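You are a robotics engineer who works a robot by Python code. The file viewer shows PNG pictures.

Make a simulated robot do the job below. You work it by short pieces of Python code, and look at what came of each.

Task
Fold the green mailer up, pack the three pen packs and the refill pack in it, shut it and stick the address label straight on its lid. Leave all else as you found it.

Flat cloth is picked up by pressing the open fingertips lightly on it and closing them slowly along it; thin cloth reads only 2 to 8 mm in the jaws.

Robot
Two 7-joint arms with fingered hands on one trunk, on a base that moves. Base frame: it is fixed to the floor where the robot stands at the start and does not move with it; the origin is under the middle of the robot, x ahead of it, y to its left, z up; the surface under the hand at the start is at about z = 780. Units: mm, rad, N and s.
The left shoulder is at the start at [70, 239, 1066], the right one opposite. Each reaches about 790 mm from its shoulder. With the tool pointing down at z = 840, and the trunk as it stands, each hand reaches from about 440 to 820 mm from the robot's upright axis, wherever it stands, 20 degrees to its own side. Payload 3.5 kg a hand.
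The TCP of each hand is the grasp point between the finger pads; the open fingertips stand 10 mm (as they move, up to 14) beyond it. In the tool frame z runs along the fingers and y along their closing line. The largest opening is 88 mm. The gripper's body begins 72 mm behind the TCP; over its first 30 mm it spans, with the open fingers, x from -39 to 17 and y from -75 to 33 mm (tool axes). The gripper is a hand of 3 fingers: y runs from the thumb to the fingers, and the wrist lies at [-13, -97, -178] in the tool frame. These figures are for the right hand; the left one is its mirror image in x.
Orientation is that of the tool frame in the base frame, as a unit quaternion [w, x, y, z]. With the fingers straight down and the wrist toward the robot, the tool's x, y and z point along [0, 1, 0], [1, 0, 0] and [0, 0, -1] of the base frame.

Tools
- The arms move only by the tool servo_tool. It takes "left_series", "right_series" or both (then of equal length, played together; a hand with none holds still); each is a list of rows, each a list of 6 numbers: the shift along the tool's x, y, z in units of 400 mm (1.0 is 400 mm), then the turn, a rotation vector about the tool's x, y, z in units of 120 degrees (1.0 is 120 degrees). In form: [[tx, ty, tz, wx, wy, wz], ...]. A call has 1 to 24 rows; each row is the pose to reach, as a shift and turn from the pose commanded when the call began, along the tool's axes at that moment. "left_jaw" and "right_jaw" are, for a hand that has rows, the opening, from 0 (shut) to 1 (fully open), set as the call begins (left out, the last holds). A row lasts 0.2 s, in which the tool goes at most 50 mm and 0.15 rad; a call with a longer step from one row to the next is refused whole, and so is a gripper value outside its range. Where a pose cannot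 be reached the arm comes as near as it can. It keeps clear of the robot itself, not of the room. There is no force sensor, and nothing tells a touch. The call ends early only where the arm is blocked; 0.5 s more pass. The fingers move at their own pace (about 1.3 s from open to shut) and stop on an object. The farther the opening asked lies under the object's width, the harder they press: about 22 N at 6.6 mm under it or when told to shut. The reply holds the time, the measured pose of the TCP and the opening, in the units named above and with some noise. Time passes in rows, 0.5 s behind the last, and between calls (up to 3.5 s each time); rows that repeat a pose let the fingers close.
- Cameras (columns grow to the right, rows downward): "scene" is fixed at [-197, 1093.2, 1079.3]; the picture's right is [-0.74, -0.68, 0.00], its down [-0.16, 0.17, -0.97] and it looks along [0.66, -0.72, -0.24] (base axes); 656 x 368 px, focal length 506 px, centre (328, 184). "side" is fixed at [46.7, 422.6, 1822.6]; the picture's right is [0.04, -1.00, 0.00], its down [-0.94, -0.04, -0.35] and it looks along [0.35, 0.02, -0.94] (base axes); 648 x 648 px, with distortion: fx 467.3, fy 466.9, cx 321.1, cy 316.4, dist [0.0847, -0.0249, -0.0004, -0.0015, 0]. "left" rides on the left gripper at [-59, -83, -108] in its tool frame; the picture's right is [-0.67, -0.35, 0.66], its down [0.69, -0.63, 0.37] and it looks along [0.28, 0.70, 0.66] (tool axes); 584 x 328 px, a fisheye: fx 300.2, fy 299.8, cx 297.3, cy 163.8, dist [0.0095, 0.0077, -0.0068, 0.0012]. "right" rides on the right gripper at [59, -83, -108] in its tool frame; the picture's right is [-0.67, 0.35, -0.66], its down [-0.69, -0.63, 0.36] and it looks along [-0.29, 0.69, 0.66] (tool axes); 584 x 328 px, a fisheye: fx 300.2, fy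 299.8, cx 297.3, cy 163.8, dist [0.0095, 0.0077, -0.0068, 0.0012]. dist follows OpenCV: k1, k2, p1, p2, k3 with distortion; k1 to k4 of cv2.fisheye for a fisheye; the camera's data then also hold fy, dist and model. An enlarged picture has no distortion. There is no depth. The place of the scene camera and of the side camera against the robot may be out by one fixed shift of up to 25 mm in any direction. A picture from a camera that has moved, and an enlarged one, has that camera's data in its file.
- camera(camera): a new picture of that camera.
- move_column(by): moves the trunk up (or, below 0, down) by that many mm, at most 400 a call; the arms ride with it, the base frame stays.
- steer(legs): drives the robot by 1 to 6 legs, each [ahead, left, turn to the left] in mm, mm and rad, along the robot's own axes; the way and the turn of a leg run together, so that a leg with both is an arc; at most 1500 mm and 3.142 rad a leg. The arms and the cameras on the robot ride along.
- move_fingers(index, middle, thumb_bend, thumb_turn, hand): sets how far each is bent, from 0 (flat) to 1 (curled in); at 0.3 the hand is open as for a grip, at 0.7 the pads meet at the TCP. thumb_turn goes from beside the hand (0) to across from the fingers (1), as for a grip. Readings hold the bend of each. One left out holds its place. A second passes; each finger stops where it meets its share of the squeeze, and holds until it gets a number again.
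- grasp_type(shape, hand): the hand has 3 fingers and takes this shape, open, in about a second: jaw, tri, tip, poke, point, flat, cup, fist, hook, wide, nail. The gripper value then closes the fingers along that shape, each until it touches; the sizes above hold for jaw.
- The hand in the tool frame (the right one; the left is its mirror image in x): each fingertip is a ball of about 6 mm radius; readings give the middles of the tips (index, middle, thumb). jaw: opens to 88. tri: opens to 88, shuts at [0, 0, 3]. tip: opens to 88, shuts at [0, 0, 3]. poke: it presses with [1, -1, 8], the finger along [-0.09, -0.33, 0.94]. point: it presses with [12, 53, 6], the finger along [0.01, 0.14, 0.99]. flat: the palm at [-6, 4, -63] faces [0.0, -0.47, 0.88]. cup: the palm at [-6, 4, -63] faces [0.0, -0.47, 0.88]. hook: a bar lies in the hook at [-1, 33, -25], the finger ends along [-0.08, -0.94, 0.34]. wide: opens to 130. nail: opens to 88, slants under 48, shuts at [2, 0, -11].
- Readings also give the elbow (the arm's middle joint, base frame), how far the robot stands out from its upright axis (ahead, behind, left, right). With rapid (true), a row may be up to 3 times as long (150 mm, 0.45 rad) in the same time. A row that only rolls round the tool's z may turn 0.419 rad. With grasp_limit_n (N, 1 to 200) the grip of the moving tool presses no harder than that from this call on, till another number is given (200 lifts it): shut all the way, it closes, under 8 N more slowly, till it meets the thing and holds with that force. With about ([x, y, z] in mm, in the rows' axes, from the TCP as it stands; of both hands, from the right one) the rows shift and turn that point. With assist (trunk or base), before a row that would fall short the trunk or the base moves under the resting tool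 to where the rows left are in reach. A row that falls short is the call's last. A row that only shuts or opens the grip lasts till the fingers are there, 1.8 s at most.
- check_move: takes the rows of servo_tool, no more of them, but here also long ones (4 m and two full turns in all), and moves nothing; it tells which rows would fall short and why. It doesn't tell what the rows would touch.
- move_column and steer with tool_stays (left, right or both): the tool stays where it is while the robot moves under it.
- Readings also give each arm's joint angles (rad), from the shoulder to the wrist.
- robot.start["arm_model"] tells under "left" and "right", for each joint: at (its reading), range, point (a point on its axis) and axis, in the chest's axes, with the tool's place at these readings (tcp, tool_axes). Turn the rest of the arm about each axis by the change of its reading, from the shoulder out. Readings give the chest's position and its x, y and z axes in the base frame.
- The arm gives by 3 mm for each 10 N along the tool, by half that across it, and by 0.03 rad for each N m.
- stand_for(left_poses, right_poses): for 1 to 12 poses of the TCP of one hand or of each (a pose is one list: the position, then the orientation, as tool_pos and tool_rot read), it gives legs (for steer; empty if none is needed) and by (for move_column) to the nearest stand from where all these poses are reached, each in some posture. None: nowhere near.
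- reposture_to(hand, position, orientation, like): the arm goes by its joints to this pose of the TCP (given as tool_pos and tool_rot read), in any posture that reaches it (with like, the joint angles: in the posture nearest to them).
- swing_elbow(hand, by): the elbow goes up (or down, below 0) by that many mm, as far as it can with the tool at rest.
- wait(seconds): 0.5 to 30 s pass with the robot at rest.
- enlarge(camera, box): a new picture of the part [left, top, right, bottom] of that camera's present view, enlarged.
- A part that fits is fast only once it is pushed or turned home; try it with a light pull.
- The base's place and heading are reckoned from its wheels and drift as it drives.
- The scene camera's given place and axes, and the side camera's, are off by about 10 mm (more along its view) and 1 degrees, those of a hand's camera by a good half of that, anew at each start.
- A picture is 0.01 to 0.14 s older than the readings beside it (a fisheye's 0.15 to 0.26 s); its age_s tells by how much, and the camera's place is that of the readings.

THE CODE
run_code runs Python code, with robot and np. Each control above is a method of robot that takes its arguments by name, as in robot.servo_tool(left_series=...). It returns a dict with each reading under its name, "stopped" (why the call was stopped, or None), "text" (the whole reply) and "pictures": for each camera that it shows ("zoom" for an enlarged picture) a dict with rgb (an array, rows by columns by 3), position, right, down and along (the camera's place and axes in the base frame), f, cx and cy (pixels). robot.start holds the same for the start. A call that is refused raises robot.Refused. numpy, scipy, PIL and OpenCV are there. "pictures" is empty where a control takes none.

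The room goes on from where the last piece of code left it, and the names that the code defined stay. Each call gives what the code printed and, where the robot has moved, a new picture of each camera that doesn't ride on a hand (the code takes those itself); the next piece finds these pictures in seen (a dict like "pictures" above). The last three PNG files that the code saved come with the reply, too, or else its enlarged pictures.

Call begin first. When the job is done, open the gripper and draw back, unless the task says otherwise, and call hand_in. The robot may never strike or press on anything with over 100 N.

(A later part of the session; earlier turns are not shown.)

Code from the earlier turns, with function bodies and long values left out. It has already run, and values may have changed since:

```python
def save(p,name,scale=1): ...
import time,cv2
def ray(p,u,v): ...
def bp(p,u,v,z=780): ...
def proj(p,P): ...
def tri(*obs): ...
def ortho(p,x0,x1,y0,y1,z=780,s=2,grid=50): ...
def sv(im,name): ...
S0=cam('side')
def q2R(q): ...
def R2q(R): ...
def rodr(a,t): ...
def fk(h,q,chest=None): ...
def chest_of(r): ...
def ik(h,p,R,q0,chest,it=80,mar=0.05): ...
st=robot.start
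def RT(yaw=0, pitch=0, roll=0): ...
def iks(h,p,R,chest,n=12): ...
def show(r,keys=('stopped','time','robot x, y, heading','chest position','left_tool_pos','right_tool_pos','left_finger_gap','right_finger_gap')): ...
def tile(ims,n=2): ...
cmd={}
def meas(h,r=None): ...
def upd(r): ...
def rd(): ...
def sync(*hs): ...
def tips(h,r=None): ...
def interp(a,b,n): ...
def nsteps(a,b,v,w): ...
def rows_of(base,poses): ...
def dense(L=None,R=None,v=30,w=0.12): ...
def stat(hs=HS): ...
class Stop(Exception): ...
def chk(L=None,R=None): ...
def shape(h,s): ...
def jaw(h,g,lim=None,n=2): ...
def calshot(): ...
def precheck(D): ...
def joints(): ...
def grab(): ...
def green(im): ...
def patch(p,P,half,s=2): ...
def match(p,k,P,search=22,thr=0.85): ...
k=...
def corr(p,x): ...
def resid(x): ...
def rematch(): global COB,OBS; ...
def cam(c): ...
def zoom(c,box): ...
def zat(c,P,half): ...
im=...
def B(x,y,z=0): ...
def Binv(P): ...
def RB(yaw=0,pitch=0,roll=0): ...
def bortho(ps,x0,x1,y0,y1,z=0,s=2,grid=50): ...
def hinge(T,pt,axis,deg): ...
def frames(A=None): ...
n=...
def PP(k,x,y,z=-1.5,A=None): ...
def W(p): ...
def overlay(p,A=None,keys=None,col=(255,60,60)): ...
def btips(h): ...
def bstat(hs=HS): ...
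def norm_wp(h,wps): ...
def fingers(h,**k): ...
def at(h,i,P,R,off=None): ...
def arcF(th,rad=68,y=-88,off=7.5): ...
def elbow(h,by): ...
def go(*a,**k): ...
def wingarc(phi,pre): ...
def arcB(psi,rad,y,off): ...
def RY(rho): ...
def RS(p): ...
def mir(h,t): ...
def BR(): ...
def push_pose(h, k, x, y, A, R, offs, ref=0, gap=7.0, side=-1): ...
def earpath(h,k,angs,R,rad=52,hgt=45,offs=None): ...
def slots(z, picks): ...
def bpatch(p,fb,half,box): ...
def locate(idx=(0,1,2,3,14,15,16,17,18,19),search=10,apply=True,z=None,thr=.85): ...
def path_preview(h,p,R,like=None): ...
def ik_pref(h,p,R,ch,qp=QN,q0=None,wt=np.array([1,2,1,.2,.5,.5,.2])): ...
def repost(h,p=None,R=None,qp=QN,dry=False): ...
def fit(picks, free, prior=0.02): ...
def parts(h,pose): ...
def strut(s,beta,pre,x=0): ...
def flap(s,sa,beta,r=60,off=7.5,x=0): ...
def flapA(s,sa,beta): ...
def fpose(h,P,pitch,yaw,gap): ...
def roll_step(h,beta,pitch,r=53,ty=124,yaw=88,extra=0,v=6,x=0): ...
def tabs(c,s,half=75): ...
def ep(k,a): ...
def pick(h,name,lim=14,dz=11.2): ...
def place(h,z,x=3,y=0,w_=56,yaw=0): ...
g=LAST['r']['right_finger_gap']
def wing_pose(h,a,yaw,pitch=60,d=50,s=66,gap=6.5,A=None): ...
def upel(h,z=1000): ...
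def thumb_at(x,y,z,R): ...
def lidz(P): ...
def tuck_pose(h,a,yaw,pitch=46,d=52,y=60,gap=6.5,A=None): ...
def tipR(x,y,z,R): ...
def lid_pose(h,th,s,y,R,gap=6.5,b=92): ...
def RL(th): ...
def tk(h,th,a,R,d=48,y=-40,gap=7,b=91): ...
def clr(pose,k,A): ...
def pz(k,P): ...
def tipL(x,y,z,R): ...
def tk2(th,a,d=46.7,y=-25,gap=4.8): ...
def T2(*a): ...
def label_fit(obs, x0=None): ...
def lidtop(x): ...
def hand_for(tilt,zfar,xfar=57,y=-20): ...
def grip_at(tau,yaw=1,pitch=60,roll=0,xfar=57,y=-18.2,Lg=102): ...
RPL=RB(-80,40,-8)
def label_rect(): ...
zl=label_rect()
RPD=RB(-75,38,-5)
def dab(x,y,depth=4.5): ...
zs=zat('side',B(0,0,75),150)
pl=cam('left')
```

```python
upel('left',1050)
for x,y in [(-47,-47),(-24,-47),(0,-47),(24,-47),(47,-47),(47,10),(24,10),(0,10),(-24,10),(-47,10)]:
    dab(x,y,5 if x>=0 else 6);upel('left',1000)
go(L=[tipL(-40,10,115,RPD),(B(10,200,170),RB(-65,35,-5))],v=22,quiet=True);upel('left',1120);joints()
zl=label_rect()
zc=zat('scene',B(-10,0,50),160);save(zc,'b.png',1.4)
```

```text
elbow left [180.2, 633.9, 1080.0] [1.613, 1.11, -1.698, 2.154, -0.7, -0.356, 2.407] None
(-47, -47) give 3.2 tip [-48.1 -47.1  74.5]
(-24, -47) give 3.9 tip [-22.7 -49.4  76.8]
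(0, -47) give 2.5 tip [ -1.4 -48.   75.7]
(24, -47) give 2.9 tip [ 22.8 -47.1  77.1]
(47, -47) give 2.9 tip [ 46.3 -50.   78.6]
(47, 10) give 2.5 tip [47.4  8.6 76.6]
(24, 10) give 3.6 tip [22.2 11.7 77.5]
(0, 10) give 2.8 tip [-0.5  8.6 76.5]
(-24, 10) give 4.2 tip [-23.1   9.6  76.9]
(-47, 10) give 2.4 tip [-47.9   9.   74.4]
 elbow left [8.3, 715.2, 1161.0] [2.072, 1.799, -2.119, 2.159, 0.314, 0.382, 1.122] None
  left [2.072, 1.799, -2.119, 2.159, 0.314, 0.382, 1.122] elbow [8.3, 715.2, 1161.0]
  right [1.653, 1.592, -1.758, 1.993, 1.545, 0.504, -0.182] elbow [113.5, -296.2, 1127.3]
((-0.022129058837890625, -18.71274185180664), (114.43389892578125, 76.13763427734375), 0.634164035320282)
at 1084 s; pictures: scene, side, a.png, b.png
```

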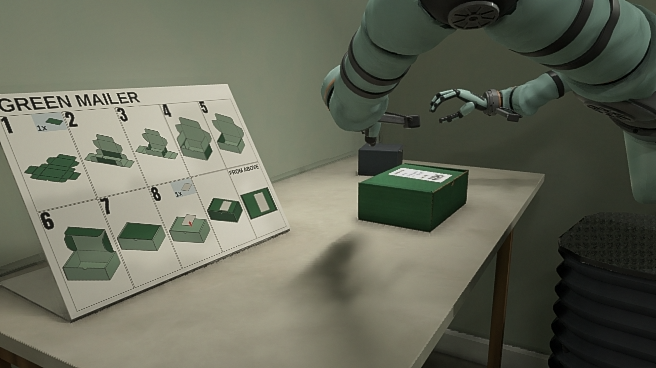

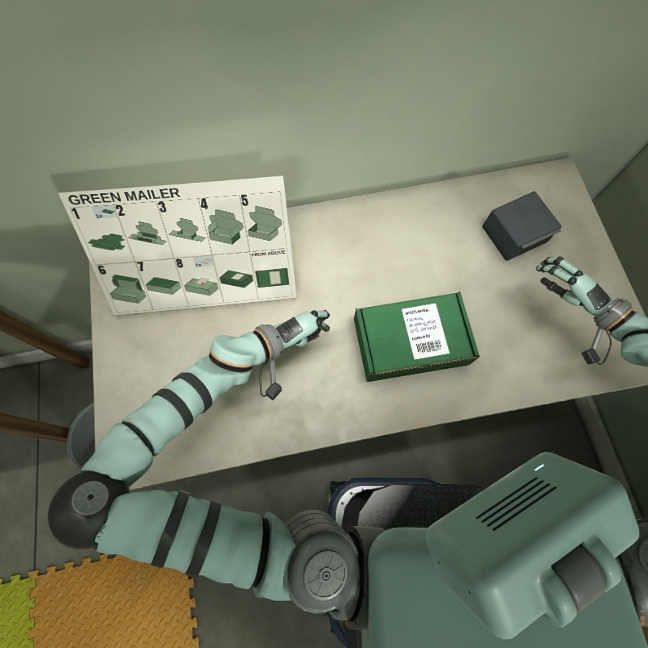

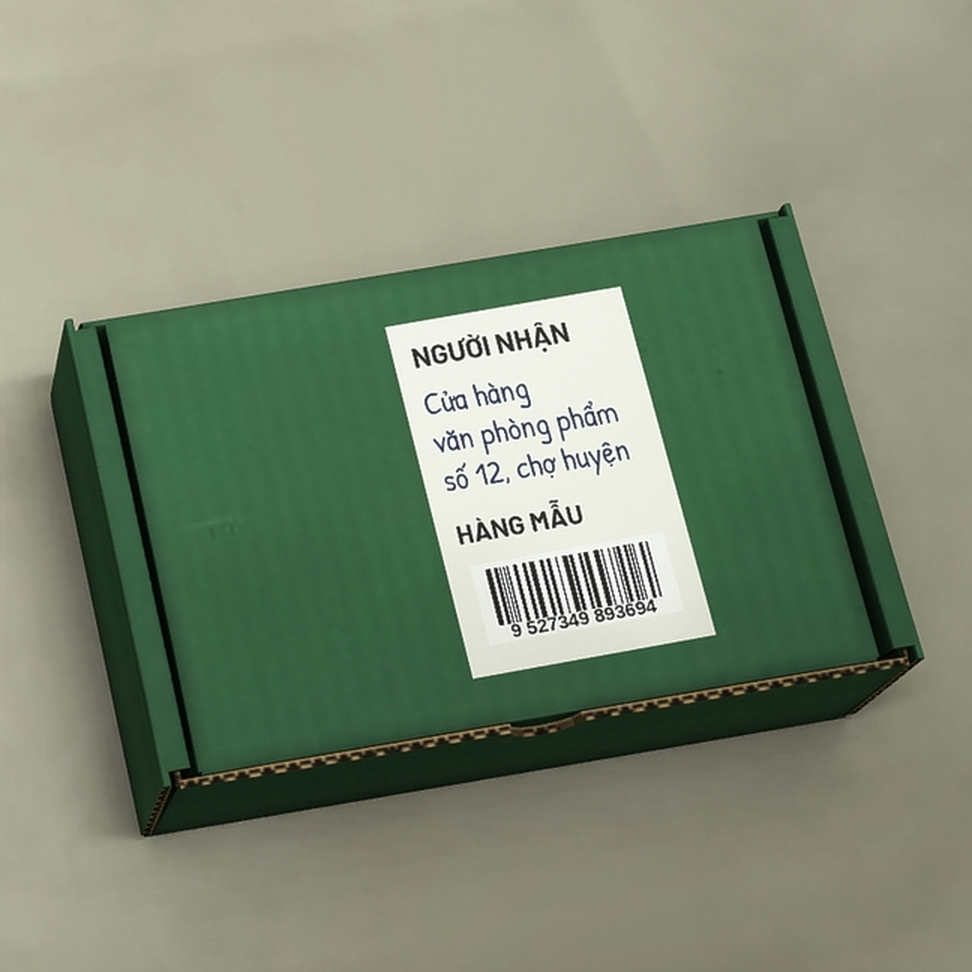

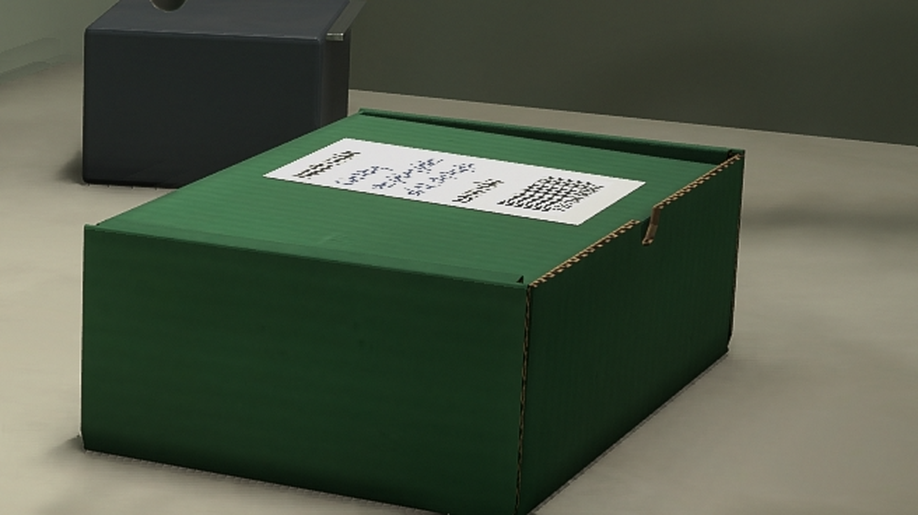

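```python
shape('right','poke')
RS=RB(70,45,0)
go(R=[tipR(0,-190,120,RS),tipR(0,-135,58,RS)],v=20,w=.08,quiet=True);upel('right',960)
go(R=[tipR(0,-124,58,RS)],v=3,quiet=True);bstat(['right'])
z=lidtop(0)+5.5
go(L=[tipL(0,-16,110,RPD),tipL(0,-16,z+6,RPD)],v=20,quiet=True);upel('left',1040)
go(L=[tipL(0,-16,z-3.5,RPD)],v=3,quiet=True,hold=1);bstat(['left'])
go(L=[tipL(0,-24,z-3.5,RPD)],v=2,quiet=True,hold=2);bstat()
go(L=[tipL(0,-23,z+10,RPD)],R=[tipR(0,-140,62,RS)],v=5,quiet=True)
go(L=[tipL(0,-10,115,RPD),(B(10,200,170),RB(-65,35,-5))],R=[tipR(0,-170,110,RS),(B(0,-240,160),RB(55,40))],v=22,quiet=True);upel('left',1120);upel('right',1050)
zl=label_rect()
```

```text
right box tcp [   1.2 -127.9   58.4] err [ 0.3 -0.4 -0.4] tips [[-0.6, -125.0, 57.0], [-1.9, -157.9, 84.0], [-12.7, -150.5, 80.8]] bend [0.71, 0.93, 1.0, 1.0]
 elbow left [175.6, 632.3, 1056.7] [1.506, 1.094, -1.539, 1.984, -1.007, -0.148, 2.595] None
 left box tcp [ -0.1 -13.5  78.8] err [-1.6 -0.8  1.8] tips [[-1.3, -16.0, 77.3], [3.8, 14.7, 106.2], [-8.5, 9.3, 105.1]] bend [0.7, 0.93, 1.0, 1.0]
 left box tcp [  0.8 -20.   79.1] err [-0.7  0.6  2.1] tips [[-1.2, -20.9, 76.7], [4.5, 8.1, 106.6], [-7.8, 2.7, 105.5]] bend [0.71, 0.93, 1.0, 1.0]
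 right box tcp [   0.9 -127.6   59.4] err [ 0.1 -0.   0.6] tips [[-0.9, -124.7, 58.0], [-2.1, -157.6, 84.9], [-12.9, -150.2, 81.7]] bend [0.71, 0.93, 1.0, 1.0]
 elbow left [11.0, 713.3, 1161.5] [2.087, 1.798, -2.135, 2.159, 0.323, 0.382, 1.117] None
((-0.012882232666015625, -18.742733001708984), (114.46600341796875, 76.15914916992188), 0.6852172613143921)
at 1105 s; pictures: scene, side, a.png
```

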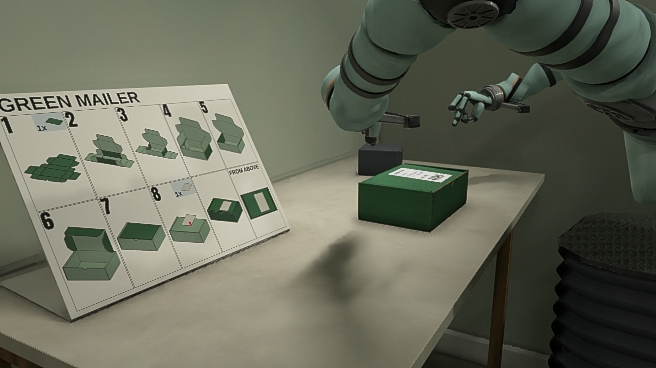

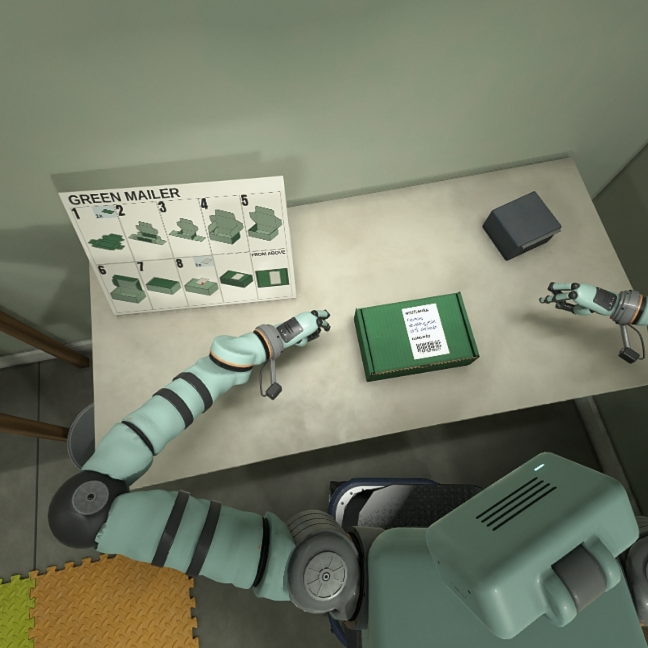

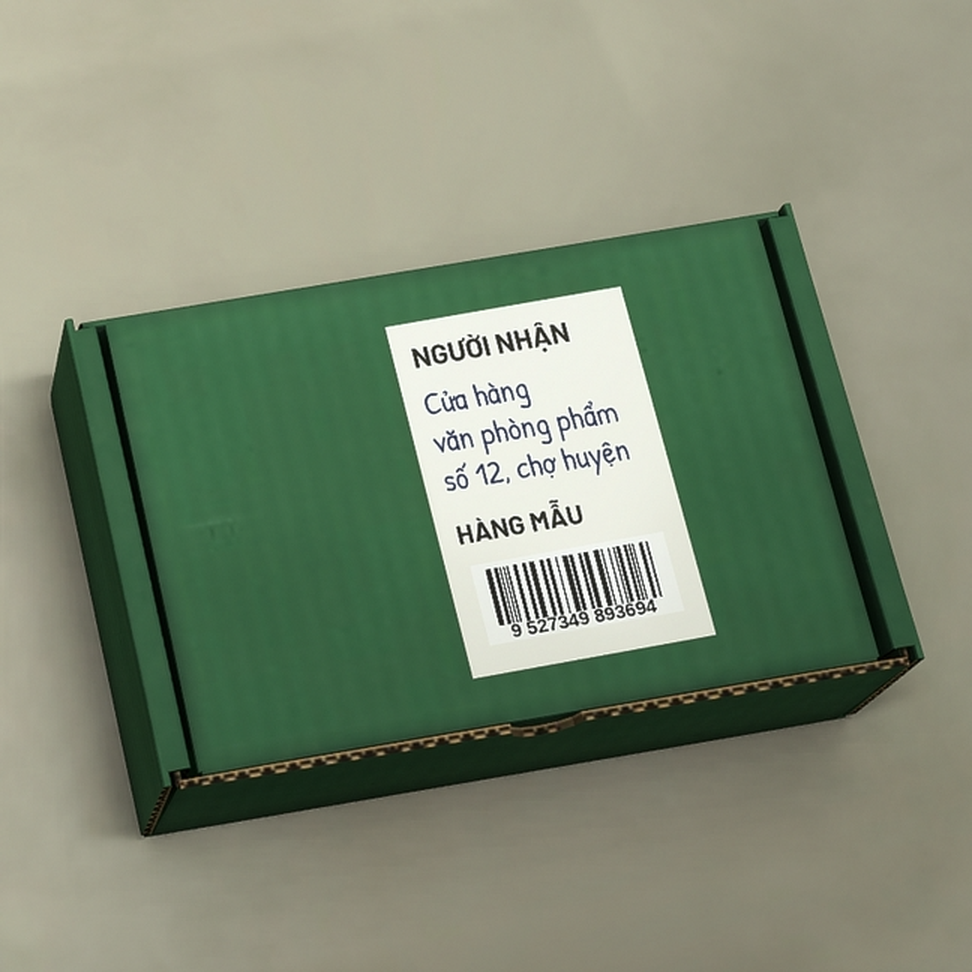

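```python
go(L=[(B(-10,290,210),RB(-62,25,0))],R=[(B(-30,-310,210),RB(45,30))],v=25,w=.08,quiet=True)
shape('left','jaw');shape('right','jaw');rd()
go(L=[cmd['left']]*2,R=[cmd['right']]*2,lj=1.0,rj=1.0,lim=200,quiet=True)
upd(robot.move_column(by=70));rd();sync()
upd(robot.wait(seconds=15));rd();stat();joints()
zl=label_rect()
zc=zat('scene',B(-10,0,50),160);save(zc,'b.png',1.4)
now=cam('side')
sv(np.hstack([np.array(S0['rgb']).astype('uint8'),np.array(now['rgb']).astype('uint8')]),'c.png')
```

```text
left tcp [ 295.2  514.2 1062.6] err [-0.4  0.   0.5] rot err [0. 0. 0.] gap 82.4 tips [[320.4, 476.3, 1079.4], [332.8, 484.5, 1081.2], [265.8, 548.4, 1040.8]]
 right tcp [ 405.7  -73.6 1061.8] err [-0.3 -0.1  0.5] rot err [0. 0. 0.] gap 81.3 tips [[424.3, -34.8, 1085.0], [437.0, -41.6, 1083.2], [382.0, -110.3, 1035.6]]
  left [1.143, 1.958, -1.103, 2.056, -0.457, 0.625, 1.796] elbow [-72.2, 718.7, 1243.6]
  right [1.414, 1.691, -1.358, 1.754, -0.412, 0.696, 1.66] elbow [45.3, -313.8, 1217.5]
((-0.040191650390625, -18.712100982666016), (114.47032165527344, 76.13541412353516), 0.634448766708374)
at 1130 s; pictures: scene, side, a.png, b.png, c.png
```

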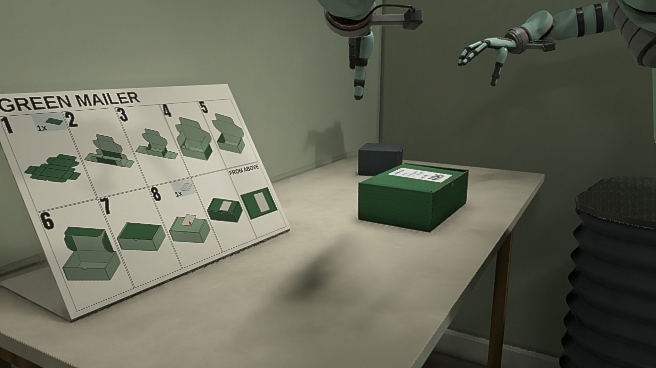

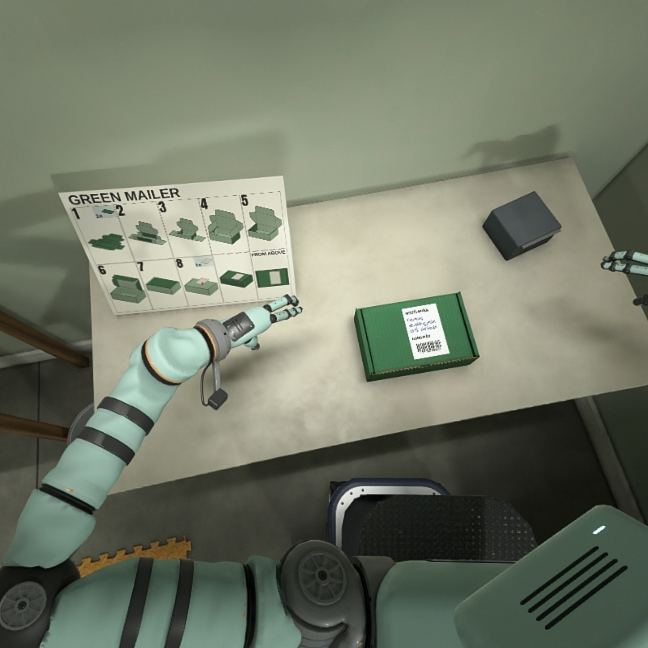

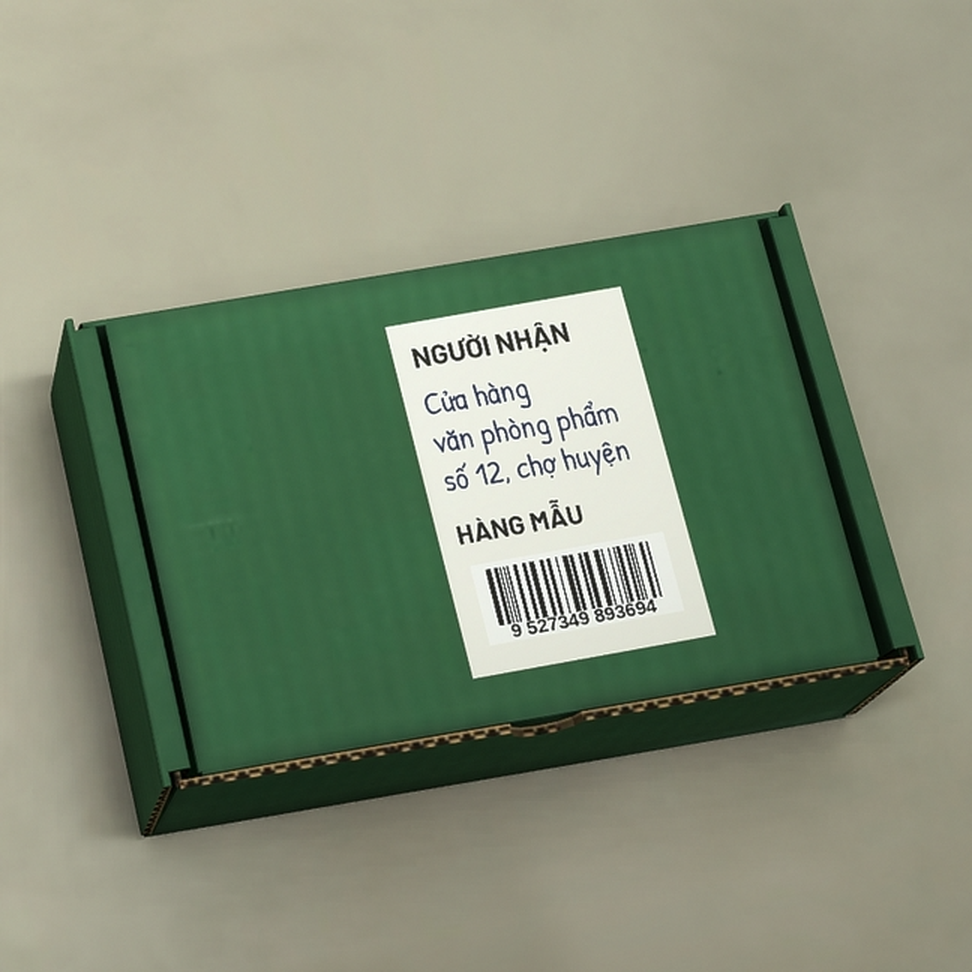

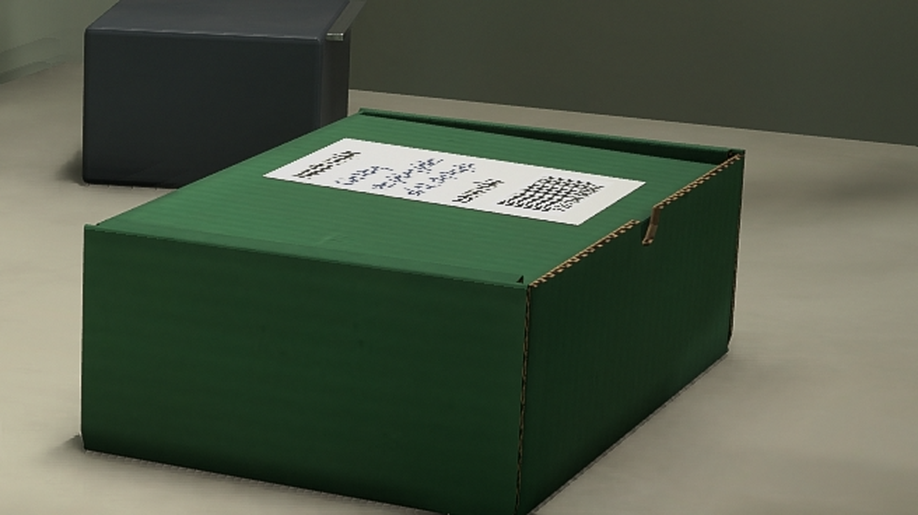

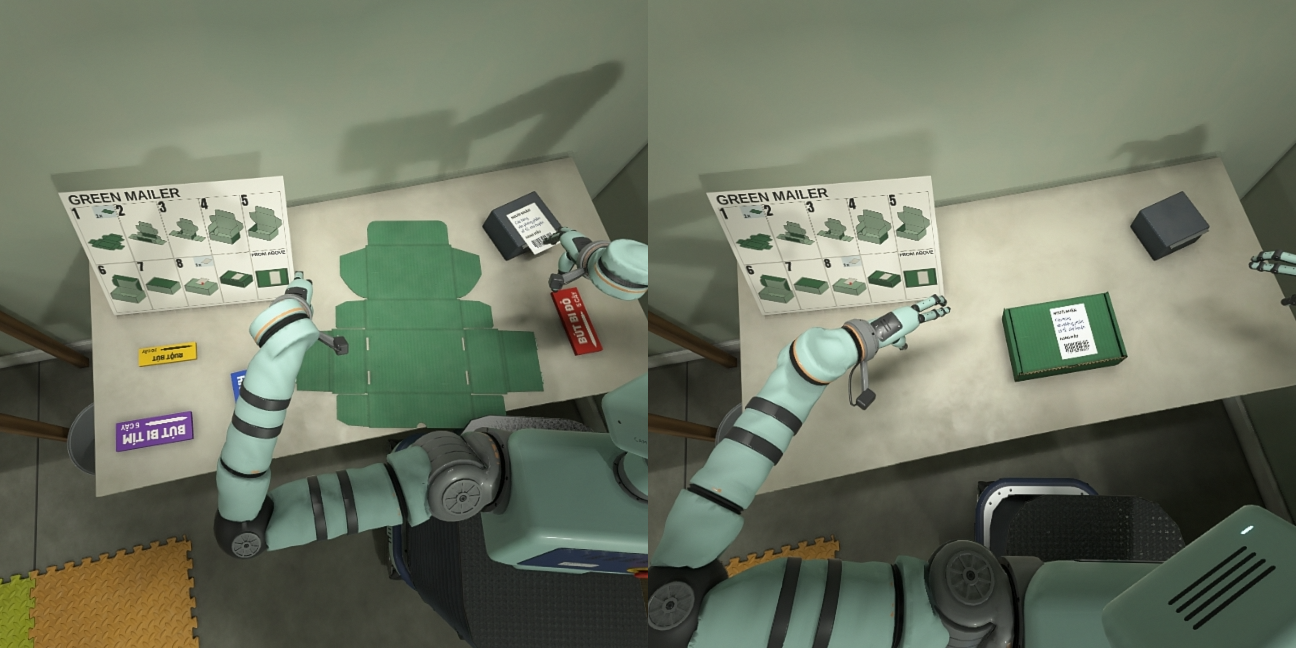

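Request:
hand_in()

```text
Handed in.
```

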